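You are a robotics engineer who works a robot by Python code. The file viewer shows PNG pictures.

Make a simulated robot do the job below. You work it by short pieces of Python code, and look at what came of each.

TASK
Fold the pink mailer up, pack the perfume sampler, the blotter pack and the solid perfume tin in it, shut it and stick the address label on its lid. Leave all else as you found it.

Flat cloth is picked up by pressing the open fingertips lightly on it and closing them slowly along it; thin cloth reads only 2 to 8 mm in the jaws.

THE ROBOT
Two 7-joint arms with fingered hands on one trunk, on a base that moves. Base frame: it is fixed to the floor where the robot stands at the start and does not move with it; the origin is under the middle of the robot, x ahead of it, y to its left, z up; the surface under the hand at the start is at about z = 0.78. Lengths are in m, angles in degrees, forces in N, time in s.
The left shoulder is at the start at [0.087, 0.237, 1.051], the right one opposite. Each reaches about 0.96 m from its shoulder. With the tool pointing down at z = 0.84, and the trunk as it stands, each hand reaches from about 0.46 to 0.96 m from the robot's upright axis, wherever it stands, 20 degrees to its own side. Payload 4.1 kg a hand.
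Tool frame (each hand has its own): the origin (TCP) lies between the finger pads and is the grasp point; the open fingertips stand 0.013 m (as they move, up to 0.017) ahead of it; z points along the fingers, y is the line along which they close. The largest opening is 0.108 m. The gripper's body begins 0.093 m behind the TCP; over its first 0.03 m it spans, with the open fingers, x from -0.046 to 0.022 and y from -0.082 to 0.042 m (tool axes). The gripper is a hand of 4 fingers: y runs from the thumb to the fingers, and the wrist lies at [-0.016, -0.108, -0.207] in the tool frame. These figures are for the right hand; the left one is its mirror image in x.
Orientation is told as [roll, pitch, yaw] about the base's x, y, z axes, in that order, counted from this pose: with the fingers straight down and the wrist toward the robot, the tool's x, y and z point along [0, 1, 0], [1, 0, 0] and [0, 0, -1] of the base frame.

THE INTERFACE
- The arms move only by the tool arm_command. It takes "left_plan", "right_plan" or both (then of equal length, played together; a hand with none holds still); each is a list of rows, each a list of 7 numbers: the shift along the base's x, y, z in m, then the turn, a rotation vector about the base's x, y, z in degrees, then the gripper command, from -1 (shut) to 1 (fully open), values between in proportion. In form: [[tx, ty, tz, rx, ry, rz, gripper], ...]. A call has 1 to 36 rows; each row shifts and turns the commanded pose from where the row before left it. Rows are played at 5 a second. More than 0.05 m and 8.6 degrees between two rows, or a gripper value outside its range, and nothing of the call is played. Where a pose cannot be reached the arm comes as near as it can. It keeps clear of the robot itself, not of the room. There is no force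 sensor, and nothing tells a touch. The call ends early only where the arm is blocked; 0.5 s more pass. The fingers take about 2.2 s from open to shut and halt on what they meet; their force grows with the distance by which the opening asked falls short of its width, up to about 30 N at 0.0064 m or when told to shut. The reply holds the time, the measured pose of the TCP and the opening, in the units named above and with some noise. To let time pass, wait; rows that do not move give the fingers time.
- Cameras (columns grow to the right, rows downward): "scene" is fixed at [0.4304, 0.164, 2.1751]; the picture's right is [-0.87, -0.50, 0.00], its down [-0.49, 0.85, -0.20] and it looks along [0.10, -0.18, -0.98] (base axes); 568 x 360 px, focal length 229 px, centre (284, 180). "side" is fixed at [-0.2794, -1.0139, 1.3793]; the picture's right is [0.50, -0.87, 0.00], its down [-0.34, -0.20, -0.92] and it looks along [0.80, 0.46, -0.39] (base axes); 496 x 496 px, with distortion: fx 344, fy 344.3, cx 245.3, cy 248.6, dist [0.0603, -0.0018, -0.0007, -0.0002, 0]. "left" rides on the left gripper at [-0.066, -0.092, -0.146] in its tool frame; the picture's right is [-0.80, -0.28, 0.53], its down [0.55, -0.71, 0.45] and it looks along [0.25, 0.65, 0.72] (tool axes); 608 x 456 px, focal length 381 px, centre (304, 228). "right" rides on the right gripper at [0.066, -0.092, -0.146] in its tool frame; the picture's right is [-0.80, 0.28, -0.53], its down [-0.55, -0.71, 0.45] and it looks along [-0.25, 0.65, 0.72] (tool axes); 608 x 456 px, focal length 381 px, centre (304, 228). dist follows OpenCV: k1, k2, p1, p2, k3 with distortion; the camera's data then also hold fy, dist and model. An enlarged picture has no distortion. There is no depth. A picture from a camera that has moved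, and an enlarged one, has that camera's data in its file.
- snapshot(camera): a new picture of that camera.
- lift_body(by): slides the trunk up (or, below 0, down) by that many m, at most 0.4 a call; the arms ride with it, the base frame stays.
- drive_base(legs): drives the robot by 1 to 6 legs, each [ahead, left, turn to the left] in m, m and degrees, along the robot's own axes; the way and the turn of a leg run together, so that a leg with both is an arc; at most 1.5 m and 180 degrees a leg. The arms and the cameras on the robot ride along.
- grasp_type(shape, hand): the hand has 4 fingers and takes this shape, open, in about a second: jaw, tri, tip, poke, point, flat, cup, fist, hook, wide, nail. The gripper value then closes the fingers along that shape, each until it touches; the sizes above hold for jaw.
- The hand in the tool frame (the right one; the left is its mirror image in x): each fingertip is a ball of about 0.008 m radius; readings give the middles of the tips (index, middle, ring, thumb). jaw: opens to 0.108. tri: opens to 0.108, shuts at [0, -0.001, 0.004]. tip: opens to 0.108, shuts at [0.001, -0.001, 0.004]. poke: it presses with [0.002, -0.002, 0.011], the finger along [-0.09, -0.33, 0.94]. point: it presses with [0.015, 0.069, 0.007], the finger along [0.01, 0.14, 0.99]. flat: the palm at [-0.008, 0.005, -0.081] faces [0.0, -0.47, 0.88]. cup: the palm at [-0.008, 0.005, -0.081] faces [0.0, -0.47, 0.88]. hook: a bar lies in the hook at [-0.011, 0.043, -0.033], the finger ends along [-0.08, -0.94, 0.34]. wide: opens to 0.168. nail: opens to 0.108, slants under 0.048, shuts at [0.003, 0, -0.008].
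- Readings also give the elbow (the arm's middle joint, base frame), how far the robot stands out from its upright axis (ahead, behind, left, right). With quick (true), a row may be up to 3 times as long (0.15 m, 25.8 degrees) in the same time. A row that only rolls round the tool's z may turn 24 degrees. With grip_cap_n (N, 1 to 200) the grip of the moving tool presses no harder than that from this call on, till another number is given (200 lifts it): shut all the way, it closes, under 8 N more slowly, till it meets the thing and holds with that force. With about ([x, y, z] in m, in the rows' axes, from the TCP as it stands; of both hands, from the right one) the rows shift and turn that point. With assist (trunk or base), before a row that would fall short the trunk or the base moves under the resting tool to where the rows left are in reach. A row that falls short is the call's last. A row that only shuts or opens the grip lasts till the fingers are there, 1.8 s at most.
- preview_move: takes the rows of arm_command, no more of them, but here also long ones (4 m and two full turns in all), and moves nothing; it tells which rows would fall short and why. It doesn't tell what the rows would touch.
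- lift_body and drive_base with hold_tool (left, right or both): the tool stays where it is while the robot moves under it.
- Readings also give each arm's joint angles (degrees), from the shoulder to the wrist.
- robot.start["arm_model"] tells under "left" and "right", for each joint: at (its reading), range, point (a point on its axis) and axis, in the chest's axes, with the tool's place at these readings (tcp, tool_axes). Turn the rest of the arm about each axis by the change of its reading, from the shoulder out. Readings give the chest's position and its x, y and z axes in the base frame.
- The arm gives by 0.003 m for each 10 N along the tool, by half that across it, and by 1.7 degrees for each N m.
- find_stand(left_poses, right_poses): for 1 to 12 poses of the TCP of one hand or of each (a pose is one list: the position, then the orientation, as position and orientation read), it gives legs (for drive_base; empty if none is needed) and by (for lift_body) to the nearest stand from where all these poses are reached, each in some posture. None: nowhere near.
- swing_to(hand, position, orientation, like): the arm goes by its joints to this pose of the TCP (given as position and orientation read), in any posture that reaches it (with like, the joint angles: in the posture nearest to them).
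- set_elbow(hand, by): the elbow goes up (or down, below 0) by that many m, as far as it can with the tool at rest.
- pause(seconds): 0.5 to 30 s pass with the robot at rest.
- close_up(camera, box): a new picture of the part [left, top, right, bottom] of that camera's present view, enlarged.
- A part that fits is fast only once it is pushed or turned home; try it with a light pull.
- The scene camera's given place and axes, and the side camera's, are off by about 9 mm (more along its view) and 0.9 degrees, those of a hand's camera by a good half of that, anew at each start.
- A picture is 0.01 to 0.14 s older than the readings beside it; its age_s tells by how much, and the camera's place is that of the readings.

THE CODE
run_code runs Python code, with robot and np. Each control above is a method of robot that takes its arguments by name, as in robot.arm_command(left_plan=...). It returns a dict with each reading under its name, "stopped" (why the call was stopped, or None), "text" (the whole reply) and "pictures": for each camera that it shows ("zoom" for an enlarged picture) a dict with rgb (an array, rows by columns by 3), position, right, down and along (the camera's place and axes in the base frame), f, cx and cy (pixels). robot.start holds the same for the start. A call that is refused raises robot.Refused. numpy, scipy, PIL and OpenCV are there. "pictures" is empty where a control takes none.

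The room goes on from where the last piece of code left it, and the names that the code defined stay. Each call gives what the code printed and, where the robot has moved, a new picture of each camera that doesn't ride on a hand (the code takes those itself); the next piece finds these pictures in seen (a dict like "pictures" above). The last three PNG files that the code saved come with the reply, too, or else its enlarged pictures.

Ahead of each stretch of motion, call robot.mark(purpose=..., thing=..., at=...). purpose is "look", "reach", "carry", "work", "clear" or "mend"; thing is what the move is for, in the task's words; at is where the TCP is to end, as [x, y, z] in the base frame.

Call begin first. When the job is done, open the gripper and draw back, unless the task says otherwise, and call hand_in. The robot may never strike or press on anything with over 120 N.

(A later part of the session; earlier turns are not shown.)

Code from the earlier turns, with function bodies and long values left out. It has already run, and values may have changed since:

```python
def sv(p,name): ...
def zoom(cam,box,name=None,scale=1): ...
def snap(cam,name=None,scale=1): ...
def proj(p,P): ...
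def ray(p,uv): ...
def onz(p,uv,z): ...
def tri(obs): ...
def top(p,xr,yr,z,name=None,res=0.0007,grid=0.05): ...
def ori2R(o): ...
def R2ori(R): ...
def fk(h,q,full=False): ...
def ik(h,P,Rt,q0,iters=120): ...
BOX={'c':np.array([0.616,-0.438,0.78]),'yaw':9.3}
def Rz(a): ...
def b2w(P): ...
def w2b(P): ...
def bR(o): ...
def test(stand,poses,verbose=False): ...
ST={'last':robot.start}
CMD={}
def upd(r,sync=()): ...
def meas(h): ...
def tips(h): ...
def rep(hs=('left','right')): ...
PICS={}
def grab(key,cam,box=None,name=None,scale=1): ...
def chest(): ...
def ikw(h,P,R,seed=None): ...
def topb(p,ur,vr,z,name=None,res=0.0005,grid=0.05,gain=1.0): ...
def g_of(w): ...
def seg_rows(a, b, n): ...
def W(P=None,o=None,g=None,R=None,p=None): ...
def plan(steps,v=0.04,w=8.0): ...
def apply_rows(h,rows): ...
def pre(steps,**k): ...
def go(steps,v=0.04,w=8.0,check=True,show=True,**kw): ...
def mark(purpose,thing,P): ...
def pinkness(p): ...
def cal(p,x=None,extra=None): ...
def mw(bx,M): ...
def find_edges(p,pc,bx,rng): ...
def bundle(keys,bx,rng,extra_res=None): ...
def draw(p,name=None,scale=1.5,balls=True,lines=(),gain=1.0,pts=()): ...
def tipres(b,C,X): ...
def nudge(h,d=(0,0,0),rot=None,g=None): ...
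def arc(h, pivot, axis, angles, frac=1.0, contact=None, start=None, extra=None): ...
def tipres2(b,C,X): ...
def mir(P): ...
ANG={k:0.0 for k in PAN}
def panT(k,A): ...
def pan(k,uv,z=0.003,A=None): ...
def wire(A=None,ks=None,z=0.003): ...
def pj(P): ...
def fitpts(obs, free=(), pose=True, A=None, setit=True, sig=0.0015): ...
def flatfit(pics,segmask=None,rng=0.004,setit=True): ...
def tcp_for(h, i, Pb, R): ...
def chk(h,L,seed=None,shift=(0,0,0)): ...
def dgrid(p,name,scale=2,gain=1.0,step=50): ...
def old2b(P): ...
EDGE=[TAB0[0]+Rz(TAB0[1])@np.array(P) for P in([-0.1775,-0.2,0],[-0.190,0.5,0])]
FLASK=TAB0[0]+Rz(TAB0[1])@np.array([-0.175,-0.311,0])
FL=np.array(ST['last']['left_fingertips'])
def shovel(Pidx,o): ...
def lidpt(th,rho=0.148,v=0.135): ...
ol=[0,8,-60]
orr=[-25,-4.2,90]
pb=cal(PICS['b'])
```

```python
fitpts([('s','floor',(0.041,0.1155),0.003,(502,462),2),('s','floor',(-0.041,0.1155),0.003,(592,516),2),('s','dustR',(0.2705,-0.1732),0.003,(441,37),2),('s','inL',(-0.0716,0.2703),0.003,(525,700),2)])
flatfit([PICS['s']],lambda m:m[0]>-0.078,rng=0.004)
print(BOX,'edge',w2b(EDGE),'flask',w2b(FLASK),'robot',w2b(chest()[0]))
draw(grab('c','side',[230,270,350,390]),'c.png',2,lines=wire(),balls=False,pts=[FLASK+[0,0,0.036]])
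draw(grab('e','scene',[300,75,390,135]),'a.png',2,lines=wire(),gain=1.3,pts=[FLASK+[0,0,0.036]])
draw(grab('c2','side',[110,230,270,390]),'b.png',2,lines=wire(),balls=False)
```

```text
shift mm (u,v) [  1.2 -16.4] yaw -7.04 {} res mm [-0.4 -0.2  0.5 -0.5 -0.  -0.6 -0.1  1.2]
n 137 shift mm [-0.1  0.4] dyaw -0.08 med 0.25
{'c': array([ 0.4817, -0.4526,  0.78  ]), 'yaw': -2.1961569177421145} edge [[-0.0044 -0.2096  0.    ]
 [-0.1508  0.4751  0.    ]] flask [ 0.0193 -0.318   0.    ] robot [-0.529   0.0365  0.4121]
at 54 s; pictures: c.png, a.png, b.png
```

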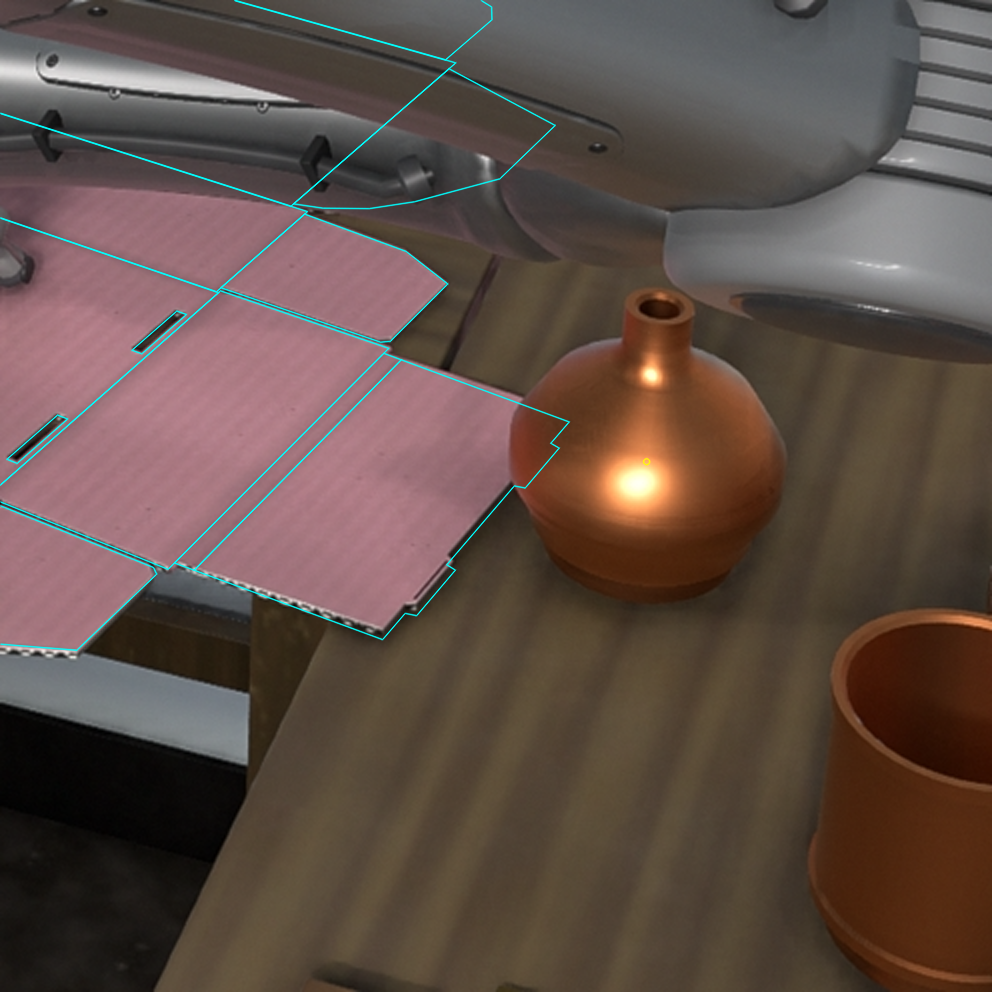

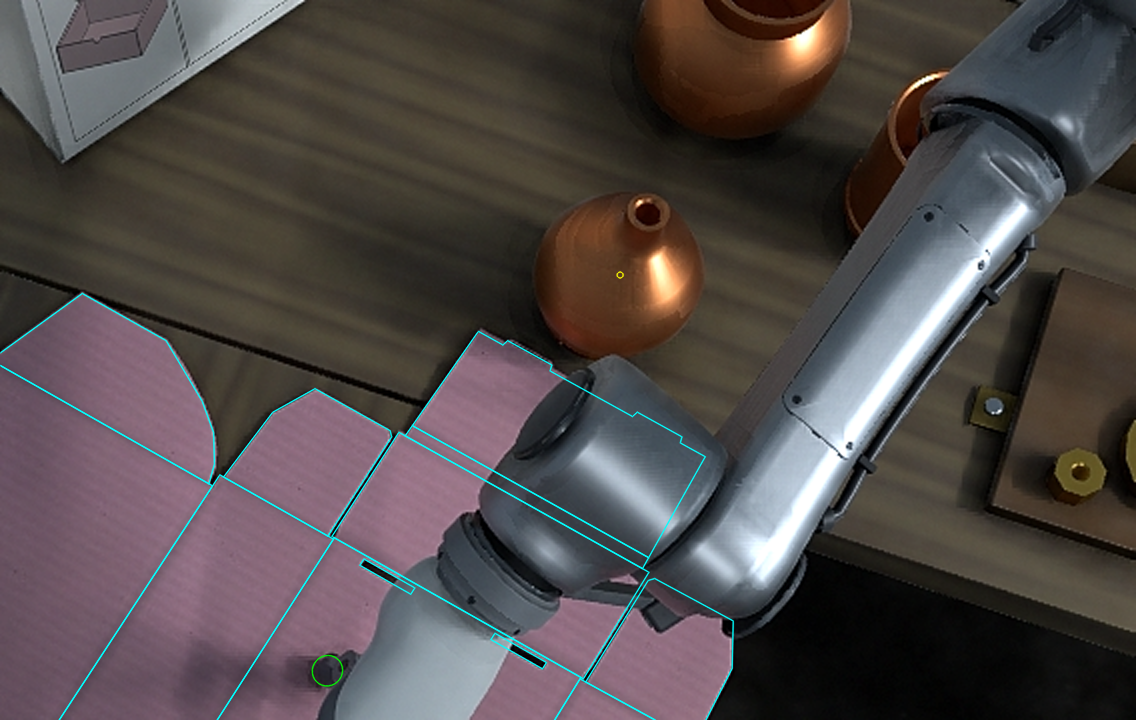

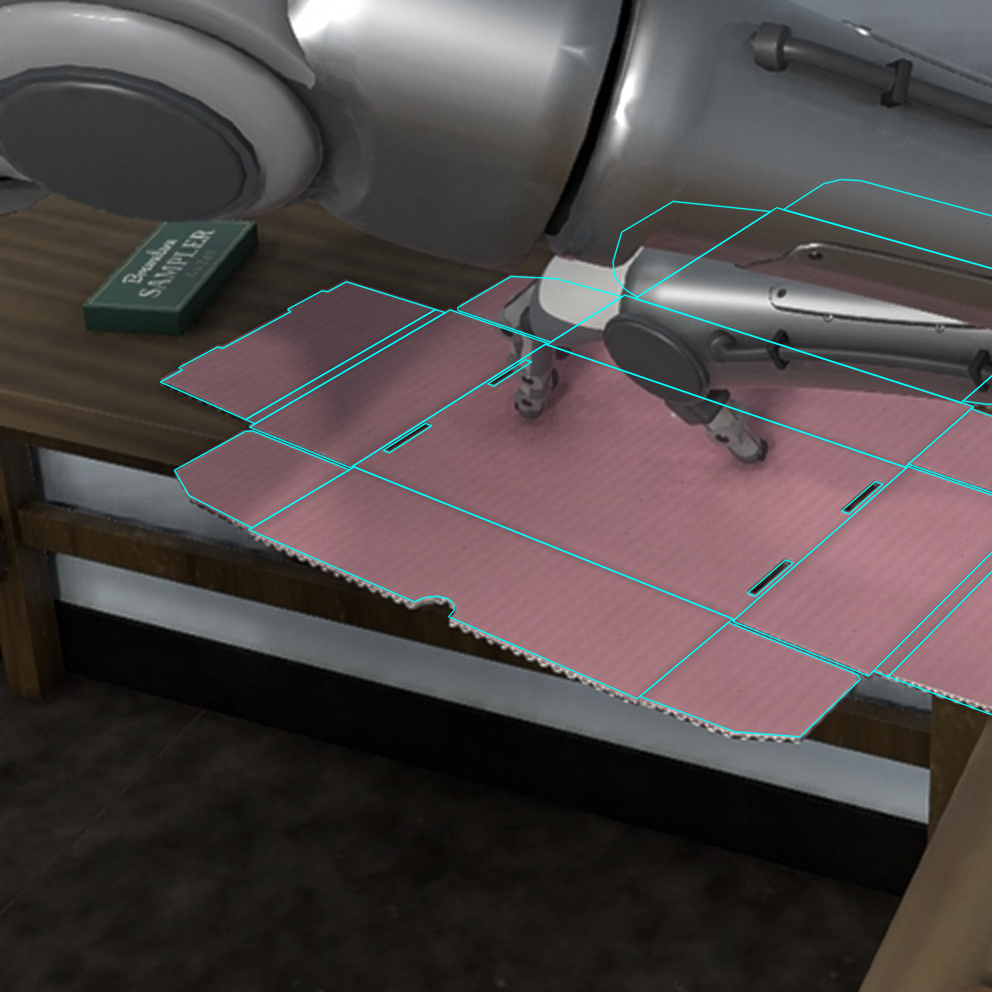

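```python
def shovel(P,o,i=0): return np.array(P)-ori2R(o)@FL[i]
for o in([0,2,-45],[0,2,-55],[0,10,-55]): print(o,np.round(FL@ori2R(o).T-FL[1]@ori2R(o).T,3).tolist())
of=[0,2,-50]
for sh in((-0.08,0,0),(-0.12,0,0)):
    chk('left',[(shovel([-0.17,0.07,-0.03],of,1),of),(shovel([-0.12,0.03,-0.03],of,1),of),(shovel([-0.12,0.03,0.03],of,1),of),(shovel([-0.06,0.03,0.06],of,1),of)],shift=sh)
    chk('right',[((0.025,-0.01,0.014),(-25,-5,97)),((-0.077,-0.02,0.05),(0,0,0))],shift=sh)
    o=[0,-20,-50]; chk('left',[(shovel([0.22,0.135,0.03],o),o)],shift=sh)
```

```text
[0, 2, -45] [[-0.028, -0.007, -0.0], [0.0, 0.0, 0.0], [0.01, 0.024, 0.004], [-0.061, 0.025, 0.009]]
[0, 2, -55] [[-0.028, -0.002, -0.0], [0.0, 0.0, 0.0], [0.014, 0.022, 0.004], [-0.056, 0.035, 0.009]]
[0, 10, -55] [[-0.028, -0.002, 0.002], [0.0, 0.0, 0.0], [0.014, 0.021, 0.005], [-0.055, 0.034, 0.017]]
left [-0.2542  0.1516 -0.0491] [0, 2, -50] [ 30.  41. -78. 130.  20. -61.  30.] err 0.0000 0.0 margin 13 elbow [-0.46  0.54  0.16] w5 [-0.31  0.24  0.16]
left [-0.2042  0.1116 -0.0491] [0, 2, -50] [ 34.  33. -76. 122.  24. -63.  29.] err 0.0000 0.0 margin 21 elbow [-0.42  0.5   0.14] w5 [-0.26  0.2   0.16]
left [-0.2042  0.1116  0.0109] [0, 2, -50] [ 42.  36. -77. 130.  29. -67.  36.] err 0.0000 0.0 margin 14 elbow [-0.38  0.51  0.19] w5 [-0.26  0.2   0.22]
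left [-0.1442  0.1116  0.0409] [0, 2, -50] [ 51.  35. -75. 124.  38. -63.  34.] err 0.0000 0.0 margin 20 elbow [-0.34  0.51  0.23] w5 [-0.2   0.2   0.25]
right (0.025, -0.01, 0.014) (-25, -5, 97) [ 42.  64. -70. 114.  55. -25. -23.] err 0.0000 0.0 margin 30 elbow [-0.2  -0.42  0.3 ] w5 [-0.03 -0.14  0.2 ]
right (-0.077, -0.02, 0.05) (0, 0, 0) [  15.   25.  -38.  130.   -3. -106.   59.] err 0.0000 0.0 margin 9 elbow [-0.33 -0.28  0.08] w5 [-0.19 -0.04  0.26]
left [ 0.1733  0.21   -0.0256] [0, -20, -50] [ 60.   7. -31.  32.  88. -46. -65.] err 0.0000 0.0 margin 29 elbow [-0.25  0.34  0.25] w5 [0.07 0.35 0.13]
left [-0.2542  0.1516 -0.0491] [0, 2, -50] [ 34.  39. -76. 125.  25. -59.  28.] err 0.0000 0.0 margin 18 elbow [-0.48  0.53  0.16] w5 [-0.31  0.24  0.16]
left [-0.2042  0.1116 -0.0491] [0, 2, -50] [ 38.  31. -74. 117.  29. -60.  26.] err 0.0000 0.0 margin 27 elbow [-0.44  0.49  0.15] w5 [-0.26  0.2   0.16]
left [-0.2042  0.1116  0.0109] [0, 2, -50] [ 45.  34. -74. 124.  34. -64.  32.] err 0.0000 0.0 margin 20 elbow [-0.41  0.51  0.2 ] w5 [-0.26  0.2   0.22]
left [-0.1442  0.1116  0.0409] [0, 2, -50] [ 53.  33. -73. 117.  43. -61.  30.] err 0.0000 0.0 margin 26 elbow [-0.36  0.5   0.24] w5 [-0.2   0.2   0.25]
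right (0.025, -0.01, 0.014) (-25, -5, 97) [ 47.  62. -71. 107.  67. -24. -33.] err 0.0000 0.0 margin 36 elbow [-0.22 -0.4   0.31] w5 [-0.03 -0.14  0.2 ]
right (-0.077, -0.02, 0.05) (0, 0, 0) [ 30.  45. -54. 128.  14. -97.  82.] err 0.0000 0.0 margin 15 elbow [-0.27 -0.36  0.18] w5 [-0.19 -0.04  0.26]
left [ 0.1733  0.21   -0.0256] [0, -20, -50] [ 63.   5. -31.  27.  90. -45. -67.] err 0.0427 0.5 margin 24 elbow [-0.28  0.32  0.26] w5 [0.04 0.33 0.13]
at 54 s; pictures: none, as the robot has not moved
```

```python
mark('reach','pink mailer',shovel([-0.122,0.035,-0.03],of,1))
upd(ST['last'],('left',))
go([{'left':nudge('left',[-0.005,0.01,0.035])},{'left':W(shovel([-0.085,0.16,0.05],of,1),of)}],show=False)
hd=np.radians(ST['last']['robot x, y, heading'][2]-BOX['yaw'])
pr0=meas('right')[0].copy(); e0=pr0-CMD['right']['p']
r=upd(robot.drive_base(legs=[[-0.09,0,0]],hold_tool='right'),('left',)); print(r['stopped'],r['robot x, y, heading'],'right moved',(meas('right')[0]-pr0)*1000,r['right_grip_width'])
print(w2b(tips('left')),w2b(tips('right')))
flatfit([grab('s','scene',[255,95,385,183])],lambda m:m[0]>-0.078,rng=0.006)
```

```text
None [-0.1409, -0.4181, 12.3] right moved [ 0.1 -1.2  0.1] 0.1052
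[[-0.2023  0.1353  0.0494]
 [-0.1759  0.1405  0.0468]
 [-0.1614  0.162   0.0539]
 [-0.2323  0.17    0.0587]] [[ 0.0103  0.0731  0.0093]
 [ 0.0284  0.0756  0.0177]
 [ 0.0428  0.0766  0.0293]
 [ 0.039  -0.0461  0.0103]]
n 183 shift mm [0.2 0.1] dyaw 0.0 med 0.23
at 59 s; pictures: scene, side, 170_zoom.png
```

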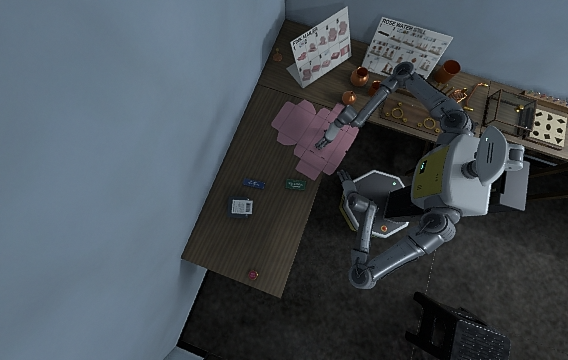

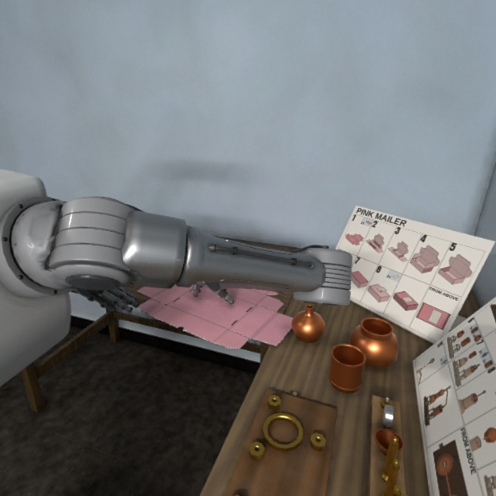

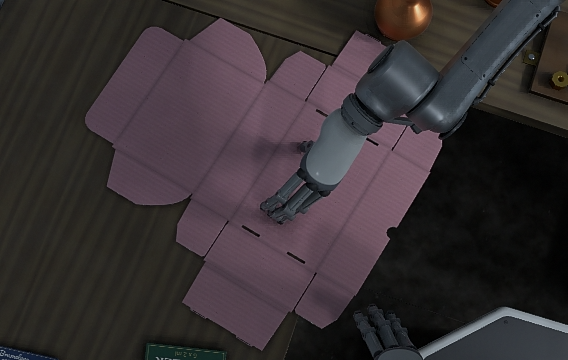

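```python
def fwpt(th,rho=0.05,v=0.058,d=0.009):
    t=np.radians(th); return [-0.0766-rho*np.cos(t)-d*np.sin(t),v,0.0015+rho*np.sin(t)-d*np.cos(t)]
go([{'left':W(shovel([-0.168,0.11,-0.028],of,2),of),'right':nudge('right',[0,0,-0.0015])},{'left':W(shovel([-0.118,0.058,-0.028],of,2),of),'v':0.03}],show=False)
mark('work','pink mailer',shovel(fwpt(112),of,2))
go([{'left':W(shovel(P,of,2),of)} for P in([-0.117,0.058,-0.013],[-0.116,0.058,0.002],[-0.114,0.058,0.016],[-0.112,0.058,0.029],fwpt(62),fwpt(76),fwpt(90),fwpt(102),fwpt(112))])
print(w2b(tips('left')))
ANG['front']=112
draw(grab('s','scene',[255,95,385,183]),'a.png',2,lines=wire(),gain=1.3)
draw(grab('b','left',[0,0,608,456]),'b.png',1.5,lines=wire(),gain=1.3)
draw(grab('c2','side',[130,250,290,380]),'c.png',2,lines=wire(ks=['front','feL','feR','floor']),balls=False)
```

```text
t 63.0 stopped None
left box [-0.164   0.1169  0.0255] ori [ -0.4   2.5 -50.2] err mm [-1.8  0.1 -2.7] w 0.0001 q [ 47.  39. -73. 126.  39. -63.  31.] elbow [-0.37  0.51  0.22]
[[-0.1087  0.0309  0.0432]
 [-0.0824  0.0361  0.0404]
 [-0.0704  0.0592  0.0434]
 [-0.1387  0.0654  0.0528]]
at 63 s; pictures: scene, side, a.png, b.png, c.png
```

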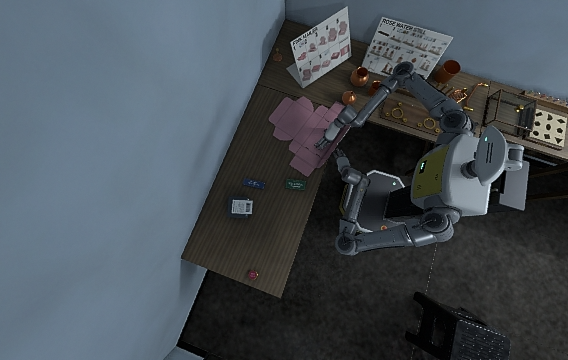

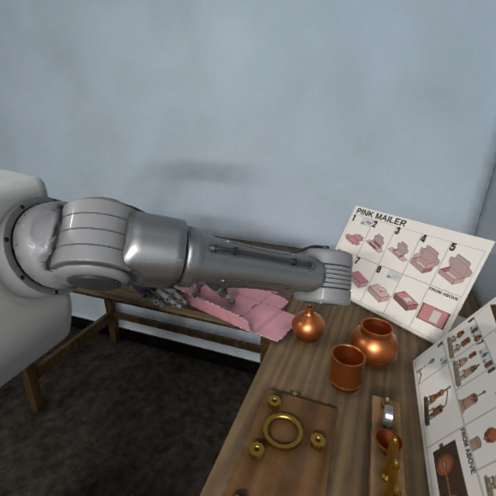

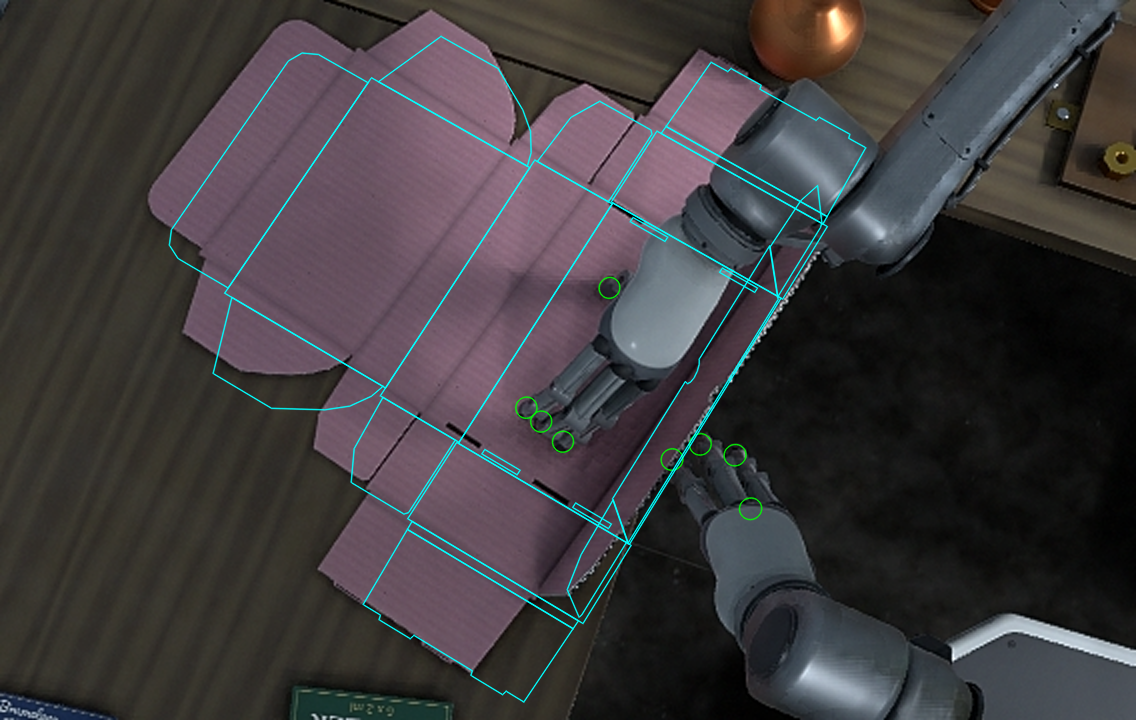

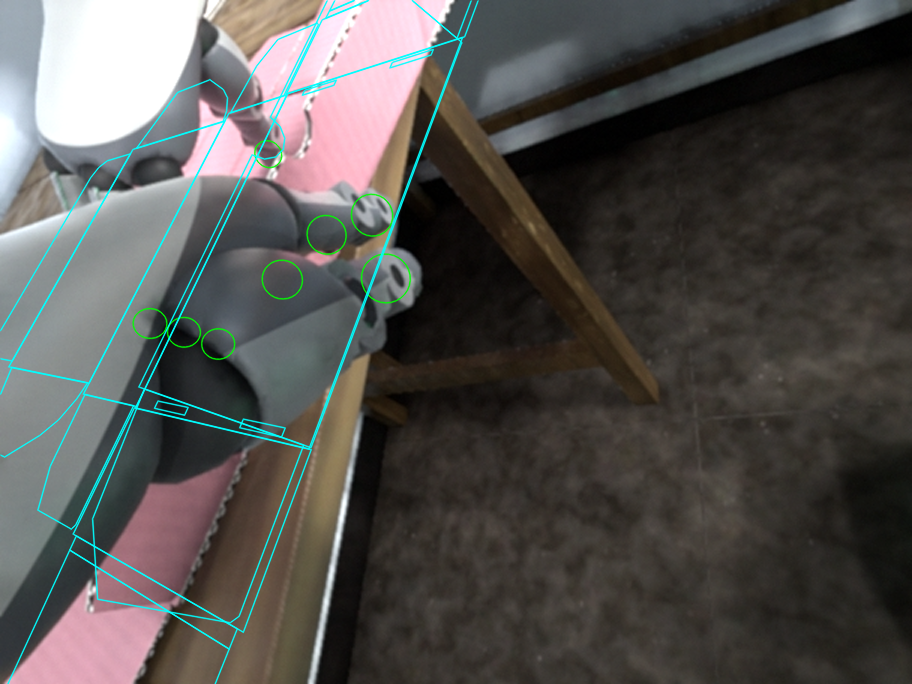

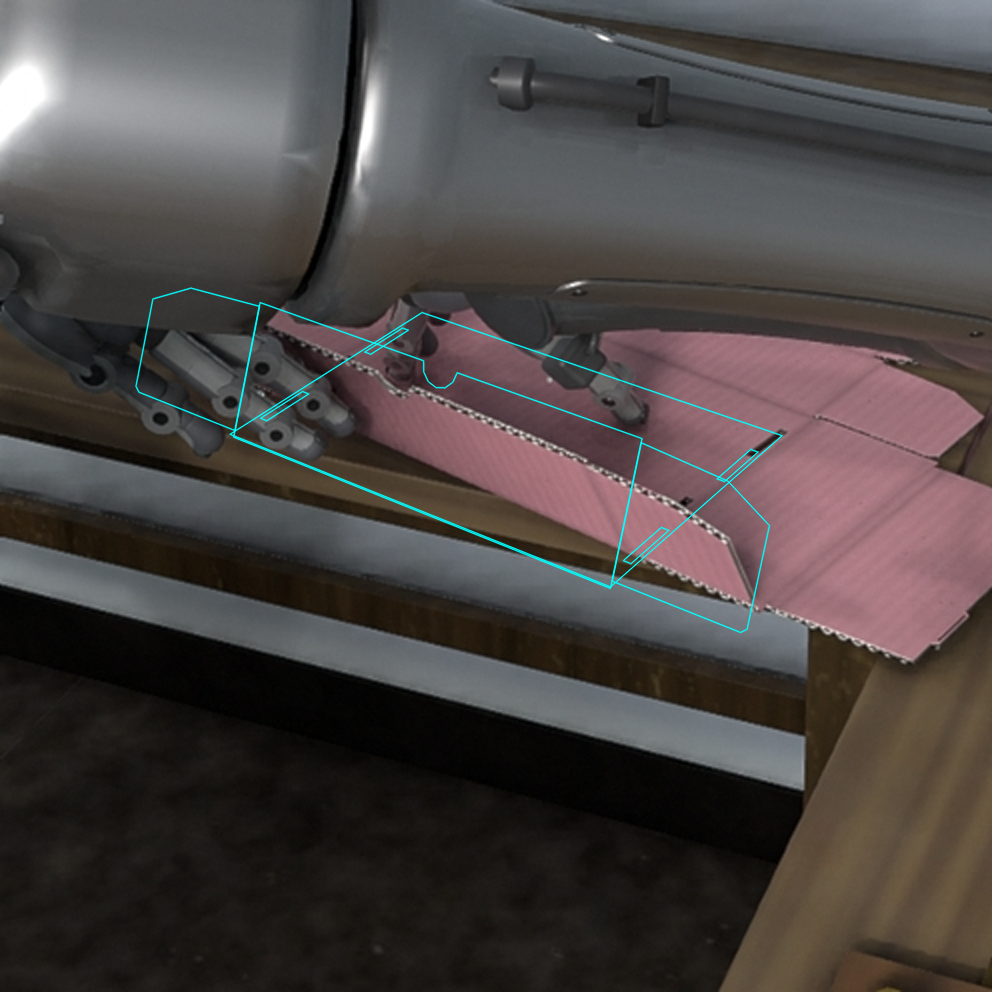

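```python
ANG['front']=68
fitpts([('s','floor',(0.041,0.1155),0.003,(463,436),2),('s','floor',(-0.041,0.1155),0.003,(551,492),2),('s','dustR',(0.2705,-0.1732),0.003,(431,10),2),('s','inL',(0.0716,0.2703),0.003,(319,569),2),('s','dustL',(0.2705,0.1732),0.003,(183,332),2),
  ('c2','feR',(-0.1436,-0.167),0.003,(697,518),2),('c2','feR',(-0.131,-0.1918),0.003,(731,538),2),('c2','front',(-0.1488,-0.0105),0.003,(415,386),2),('c2','inR',(-0.0716,-0.2703),0.003,(917,656),2)],['front'])
print(BOX,'edge',w2b(EDGE),'flask',w2b(FLASK))
rep(); print(w2b(tips('right')),ST['last']['right_fingertips'],ST['last']['left_fingertips'])
draw(PICS['s'],'a.png',2,lines=wire(),gain=1.3)
draw(PICS['c2'],'c.png',2,lines=wire(ks=['front','feL','feR','floor']),balls=False)
draw(grab('a','right',[0,0,608,456]),'b.png',1.5,lines=wire())
```

```text
shift mm (u,v) [30.5 -1.3] yaw -2.93 {'front': np.float64(67.2)} res mm [ 0.1 -1.  -0.2  0.2 -2.4 -0.  -1.   0.1 -0.8  0.9 -4.9 -4.7  3.1  2.4  1.6  2.4  0.4  7. ]
{'c': array([ 0.5124, -0.455 ,  0.78  ]), 'yaw': np.float64(-5.124852427840286)} edge [[-0.0245 -0.2099  0.    ]
 [-0.2056  0.4664  0.    ]] flask [ 0.0048 -0.317   0.    ]
t 63.0 stopped None
left box [-0.2003  0.1081  0.0255] ori [ -0.4   2.5 -47.3] err mm [-1.8 -0.  -2.7] w 0.0001 q [ 47.  39. -73. 126.  39. -63.  31.] elbow [-0.43  0.49  0.22]
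right box [-0.0048  0.015   0.015 ] ori [-25.4  -4.   99.9] err mm [4.3 0.3 6. ] w 0.1003 q [ 48.  60. -75. 112.  47. -26. -13.] elbow [-0.19 -0.42  0.3 ]
[[-0.0266  0.0786  0.012 ]
 [-0.0045  0.0777  0.0202]
 [ 0.0098  0.0793  0.0318]
 [ 0.0133 -0.0475  0.0146]] [[0.0127, 0.066, 0.0024], [-0.0104, 0.0619, 0.004], [-0.0284, 0.0619, -0.0004], [-0.0082, -0.0645, -0.0007]] [[-0.0127, 0.1006, -0.022], [0.0109, 0.1135, -0.0199], [0.0349, 0.1034, -0.0227], [-0.0137, 0.0545, -0.0296]]
at 63 s; pictures: a.png, c.png, b.png
```

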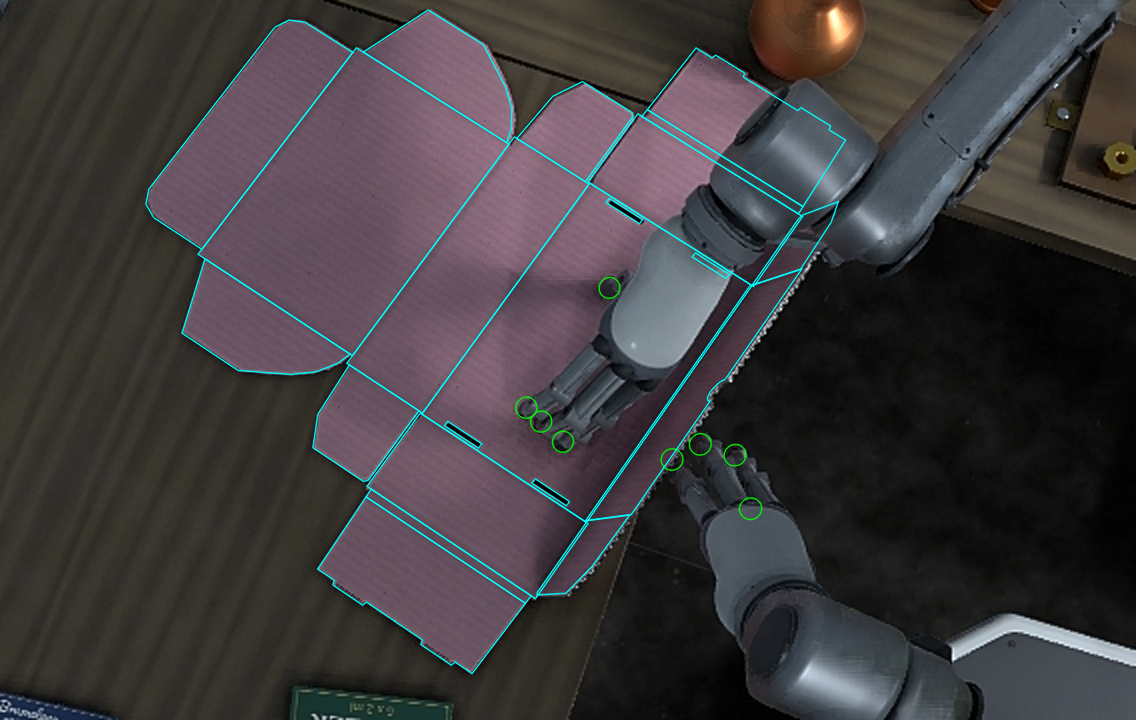

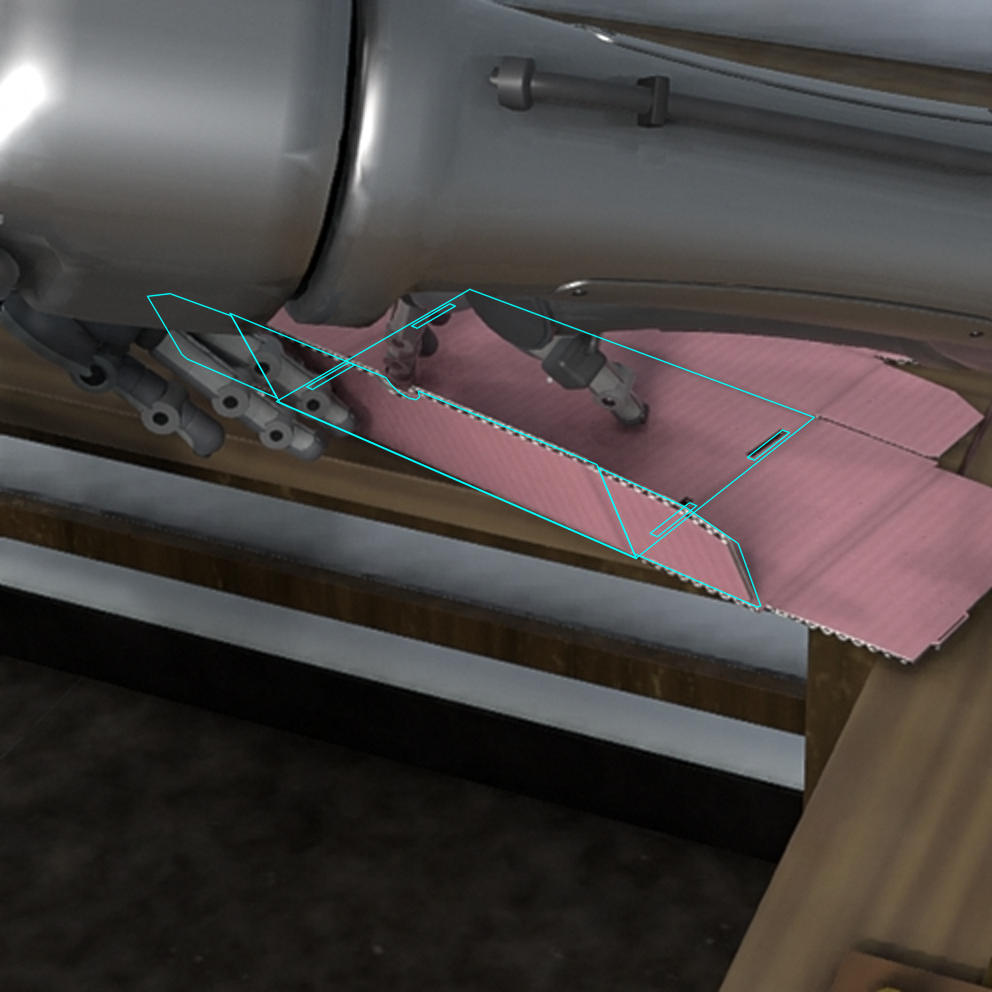

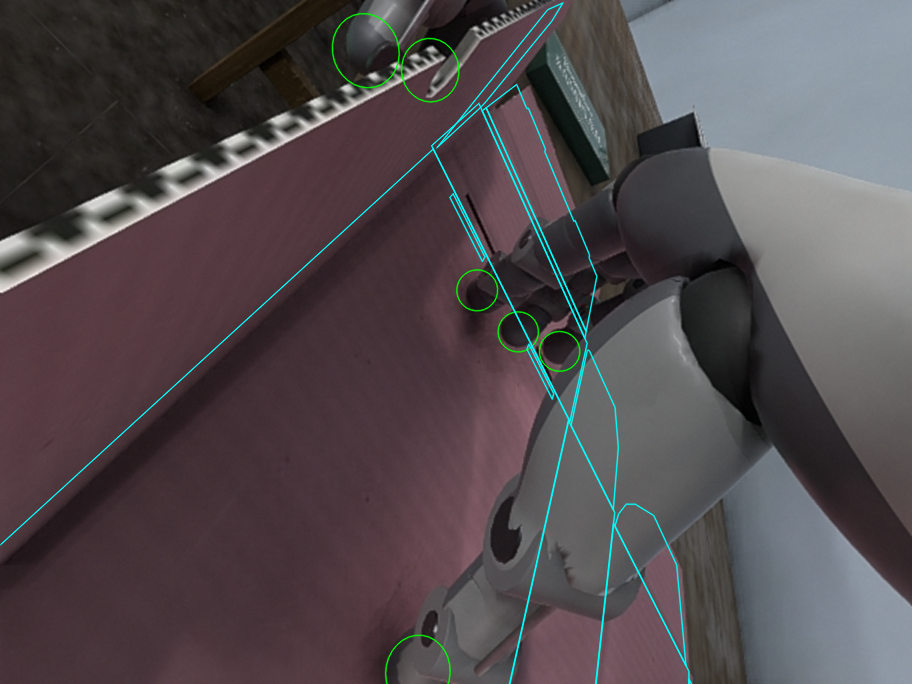

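```python
mark('mend','pink mailer',[0.0,0.02,0.013])
go([{'left':nudge('left',[-0.028,0,-0.012]),'v':0.015}],show=False)
grab('s','scene',[255,95,385,183]); flatfit([PICS['s']],lambda m:m[0]>-0.078,rng=0.006)
grab('c2','side',[130,250,290,380]); rep(); print(w2b(tips('left')),w2b(tips('right')))
ANG['front']=45
draw(PICS['s'],'a.png',2,lines=wire(),gain=1.3)
draw(PICS['c2'],'c.png',2,lines=wire(ks=['front','feL','feR','floor']),balls=False)
```

```text
n 174 shift mm [ 6.2 -0.9] dyaw -1.84 med 0.27
t 64.5 stopped None
left box [-0.2357  0.1001  0.016 ] ori [ -0.2   1.9 -45.2] err mm [ 0.5 -1.3 -0.2] w 0.0001 q [ 44.  39. -74. 129.  34. -64.  32.] elbow [-0.47  0.48  0.2 ]
right box [-0.0135  0.0156  0.0135] ori [-25.2  -4.2 101.8] err mm [2.4 0.5 4.5] w 0.1076 q [ 48.  60. -75. 112.  47. -26. -13.] elbow [-0.18 -0.42  0.3 ]
[[-0.1734  0.0193  0.0347]
 [-0.1476  0.0268  0.0321]
 [-0.1313  0.046   0.0491]
 [-0.2063  0.0512  0.0438]] [[-0.029   0.0658  0.0078]
 [-0.0152  0.0782  0.0188]
 [-0.0009  0.0803  0.0305]
 [ 0.0068 -0.0397  0.0096]]
at 66 s; pictures: scene, side, a.png, c.png
```

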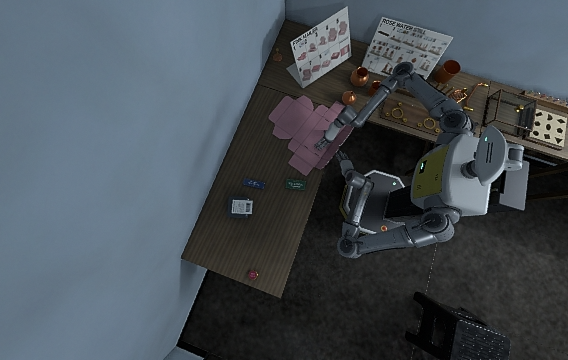

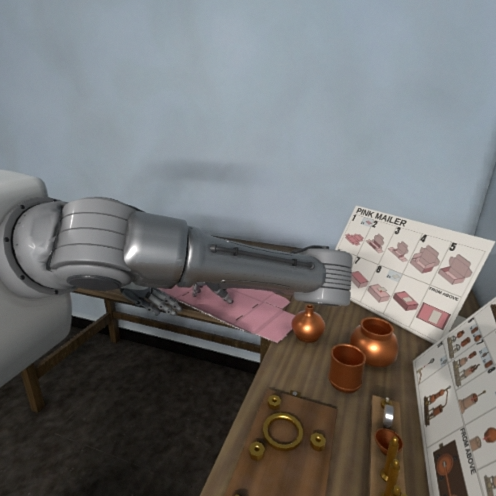

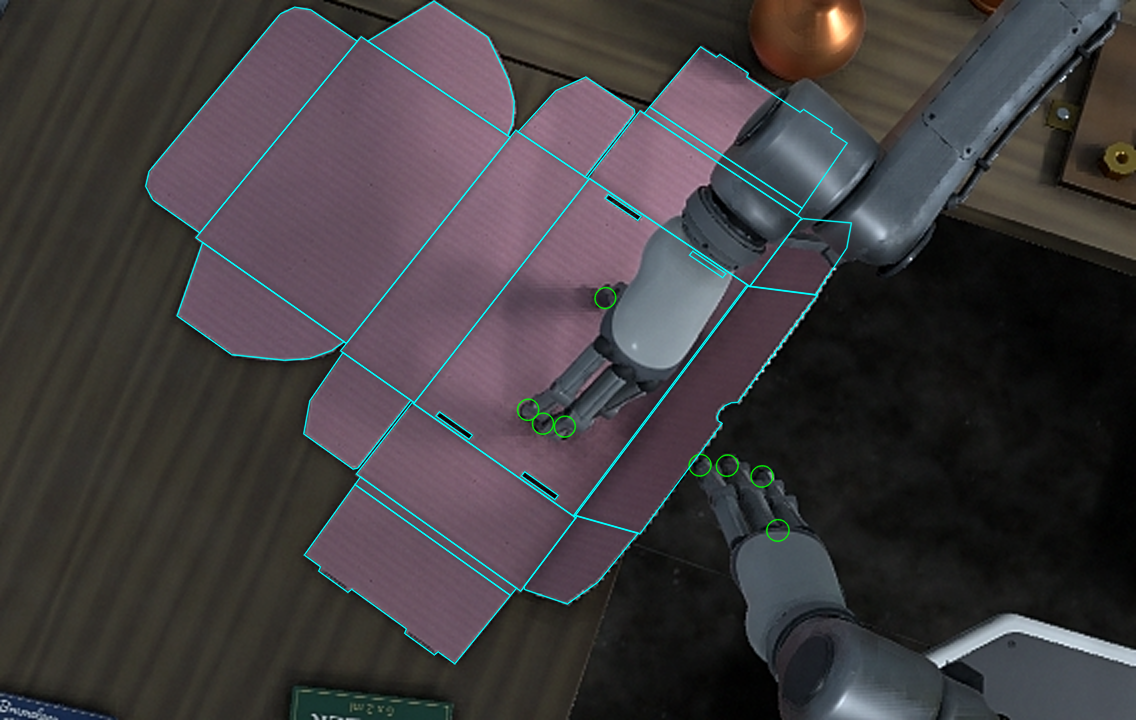

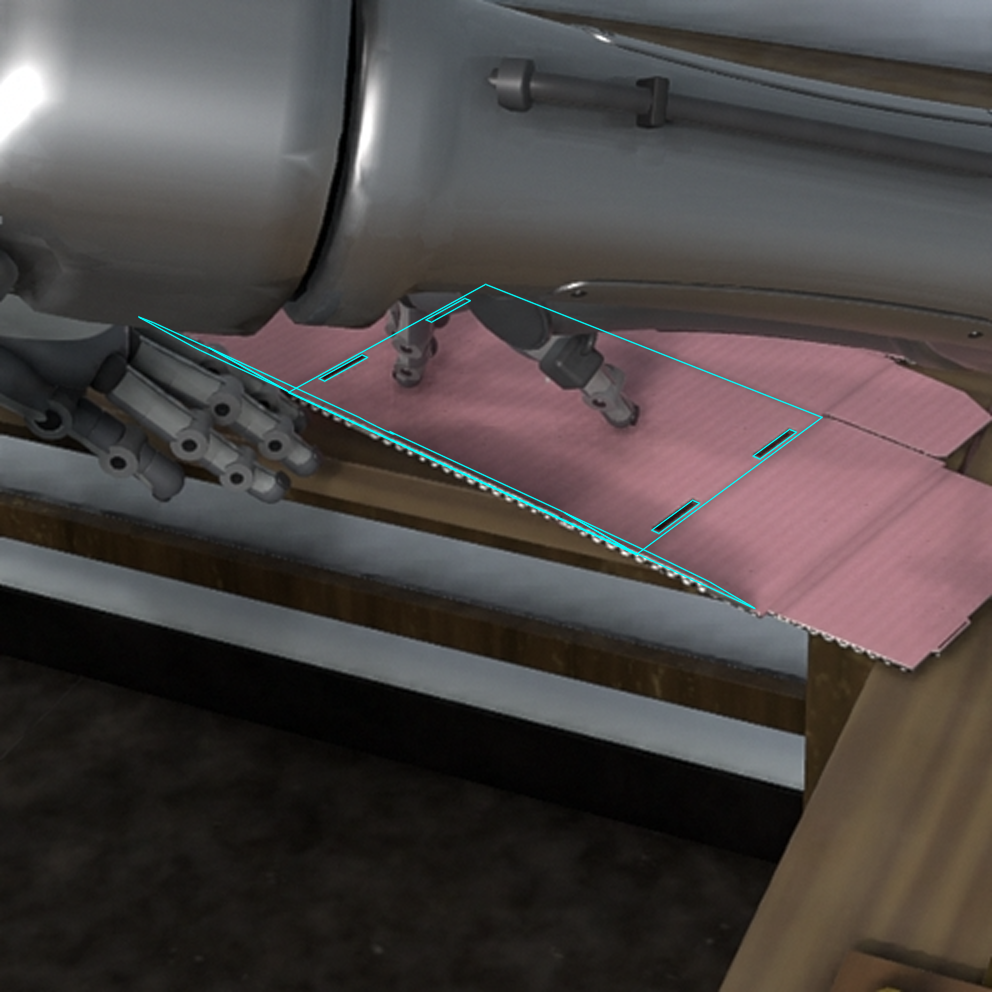

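```python
print(ST['last']['left_fingertips'],ST['last']['right_fingertips'])
draw(grab('a','right',[0,0,608,456]),'b.png',1.5,lines=wire())
draw(grab('c3','side',[140,280,200,340]),'c.png',2,balls=True)
draw(grab('s3','scene',[320,135,360,175]),'a.png',2,gain=1.5)
```

```text
[[-0.0127, 0.1006, -0.022], [0.0109, 0.1135, -0.0199], [0.0359, 0.1108, -0.0369], [-0.0137, 0.0545, -0.0296]] [[0.0085, 0.0518, 0.0065], [-0.0104, 0.0619, 0.004], [-0.0284, 0.0619, -0.0004], [-0.008, -0.0584, 0.0033]]
at 66 s; pictures: b.png, c.png, a.png
```

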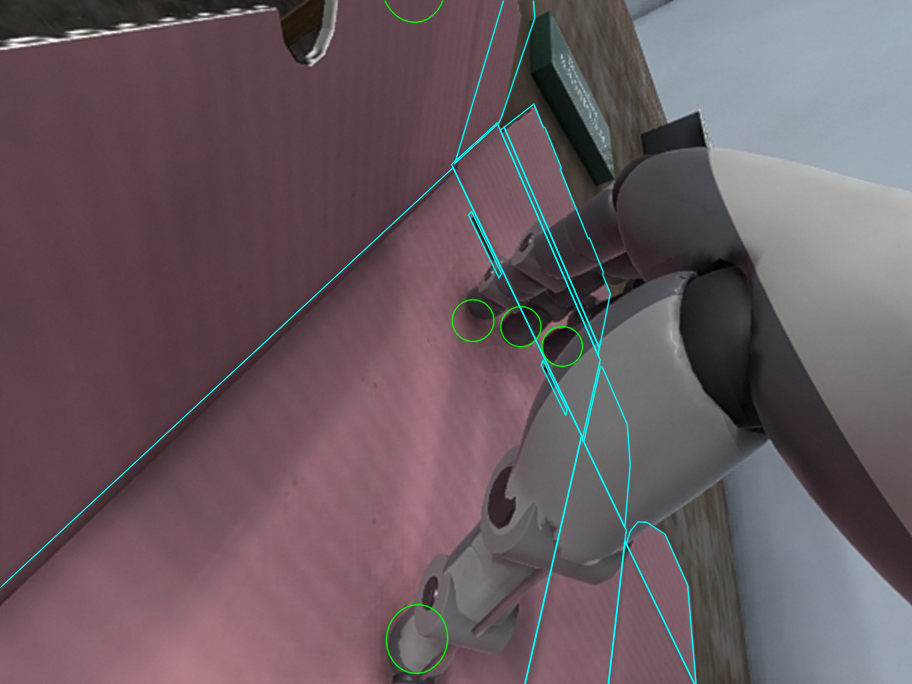

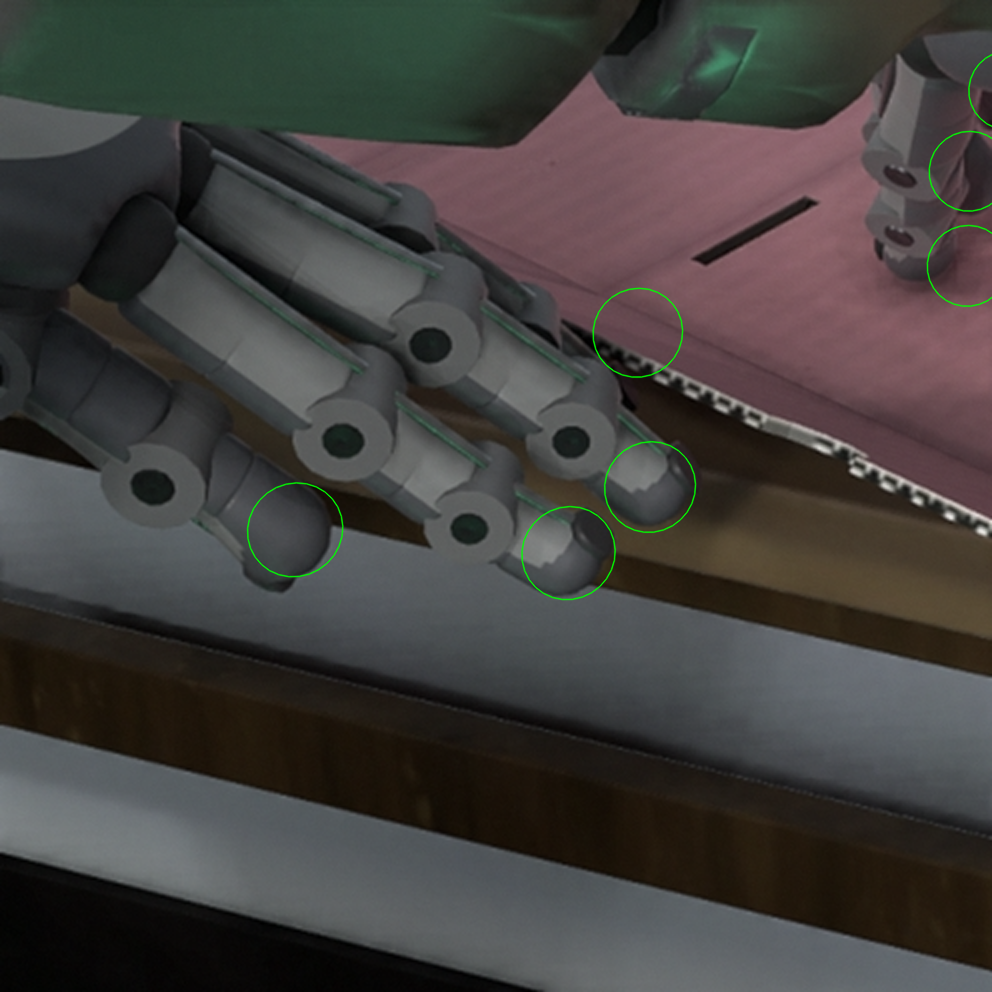

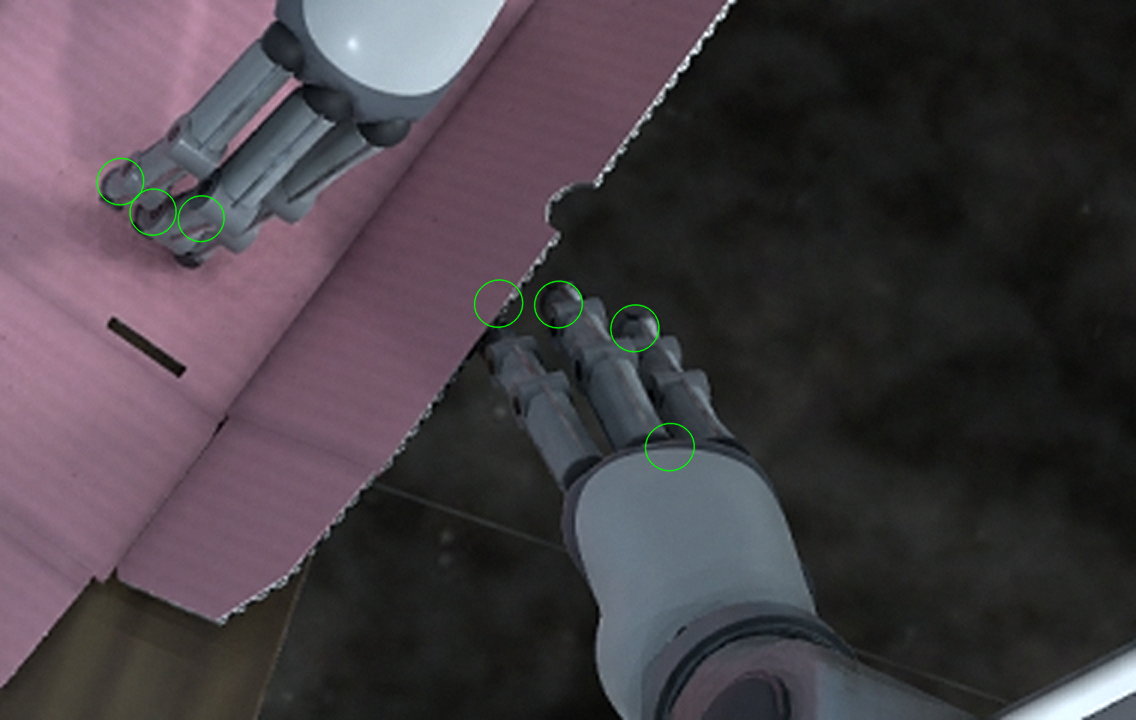

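```python
ANG['front']=44
FL=np.array([[-0.0127,0.1006,-0.022],[0.0109,0.1135,-0.0199],[0.0365,0.100,-0.020],[-0.0137,0.0545,-0.0296]])
of=[0,2,-28]
upd(ST['last'],('left','right'))
steps=[{'right':W([-0.008,0.02,0.028],[-18,-3,99],0.3)},{'right':W([0.0,0.035,0.026],[-5,0,95],-1.0),'left':W(shovel(fwpt(44,0.056,0.06,0.016),of,2),of),'n':6}]
pre(steps); go(steps,show=False)
go([{'right':W([0.0,0.035,0.015]),'n':2},{'right':W([0.0,0.035,0.007]),'n':3}])
print(w2b(tips('right')),ST['last']['right_fingertips'],w2b(tips('left')))
flatfit([grab('s','scene',[250,90,380,178])],lambda m:m[0]>-0.078,rng=0.006)
draw(grab('a','right',[0,0,608,456]),'b.png',1.5,lines=wire())
```

```text
7 rows; every row is in reach
t 69.8 stopped None
right box [-0.0006  0.0354  0.0163] ori [-4.8  0.  95.4] err mm [-0.6  0.4  9.3] w 0.0 q [ 63.  54. -80. 100.  86. -35. -23.] elbow [-0.14 -0.36  0.34]
[[-0.0099  0.0361  0.0116]
 [ 0.0109  0.0348  0.0168]
 [ 0.0247  0.0418  0.0192]
 [-0.0021  0.031   0.0143]] [[0.0095, 0.0016, 0.0039], [-0.0114, -0.0016, 0.0005], [-0.026, 0.004, -0.0007], [0.002, -0.0042, 0.0018]] [[-0.1535  0.0159  0.031 ]
 [-0.1311  0.0307  0.0285]
 [-0.1273  0.0558  0.0349]
 [-0.1945  0.0365  0.0402]]
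n 72 shift mm [2345.7  -65.8] dyaw -1.65 med 0.2
at 70 s; pictures: scene, side, b.png
```

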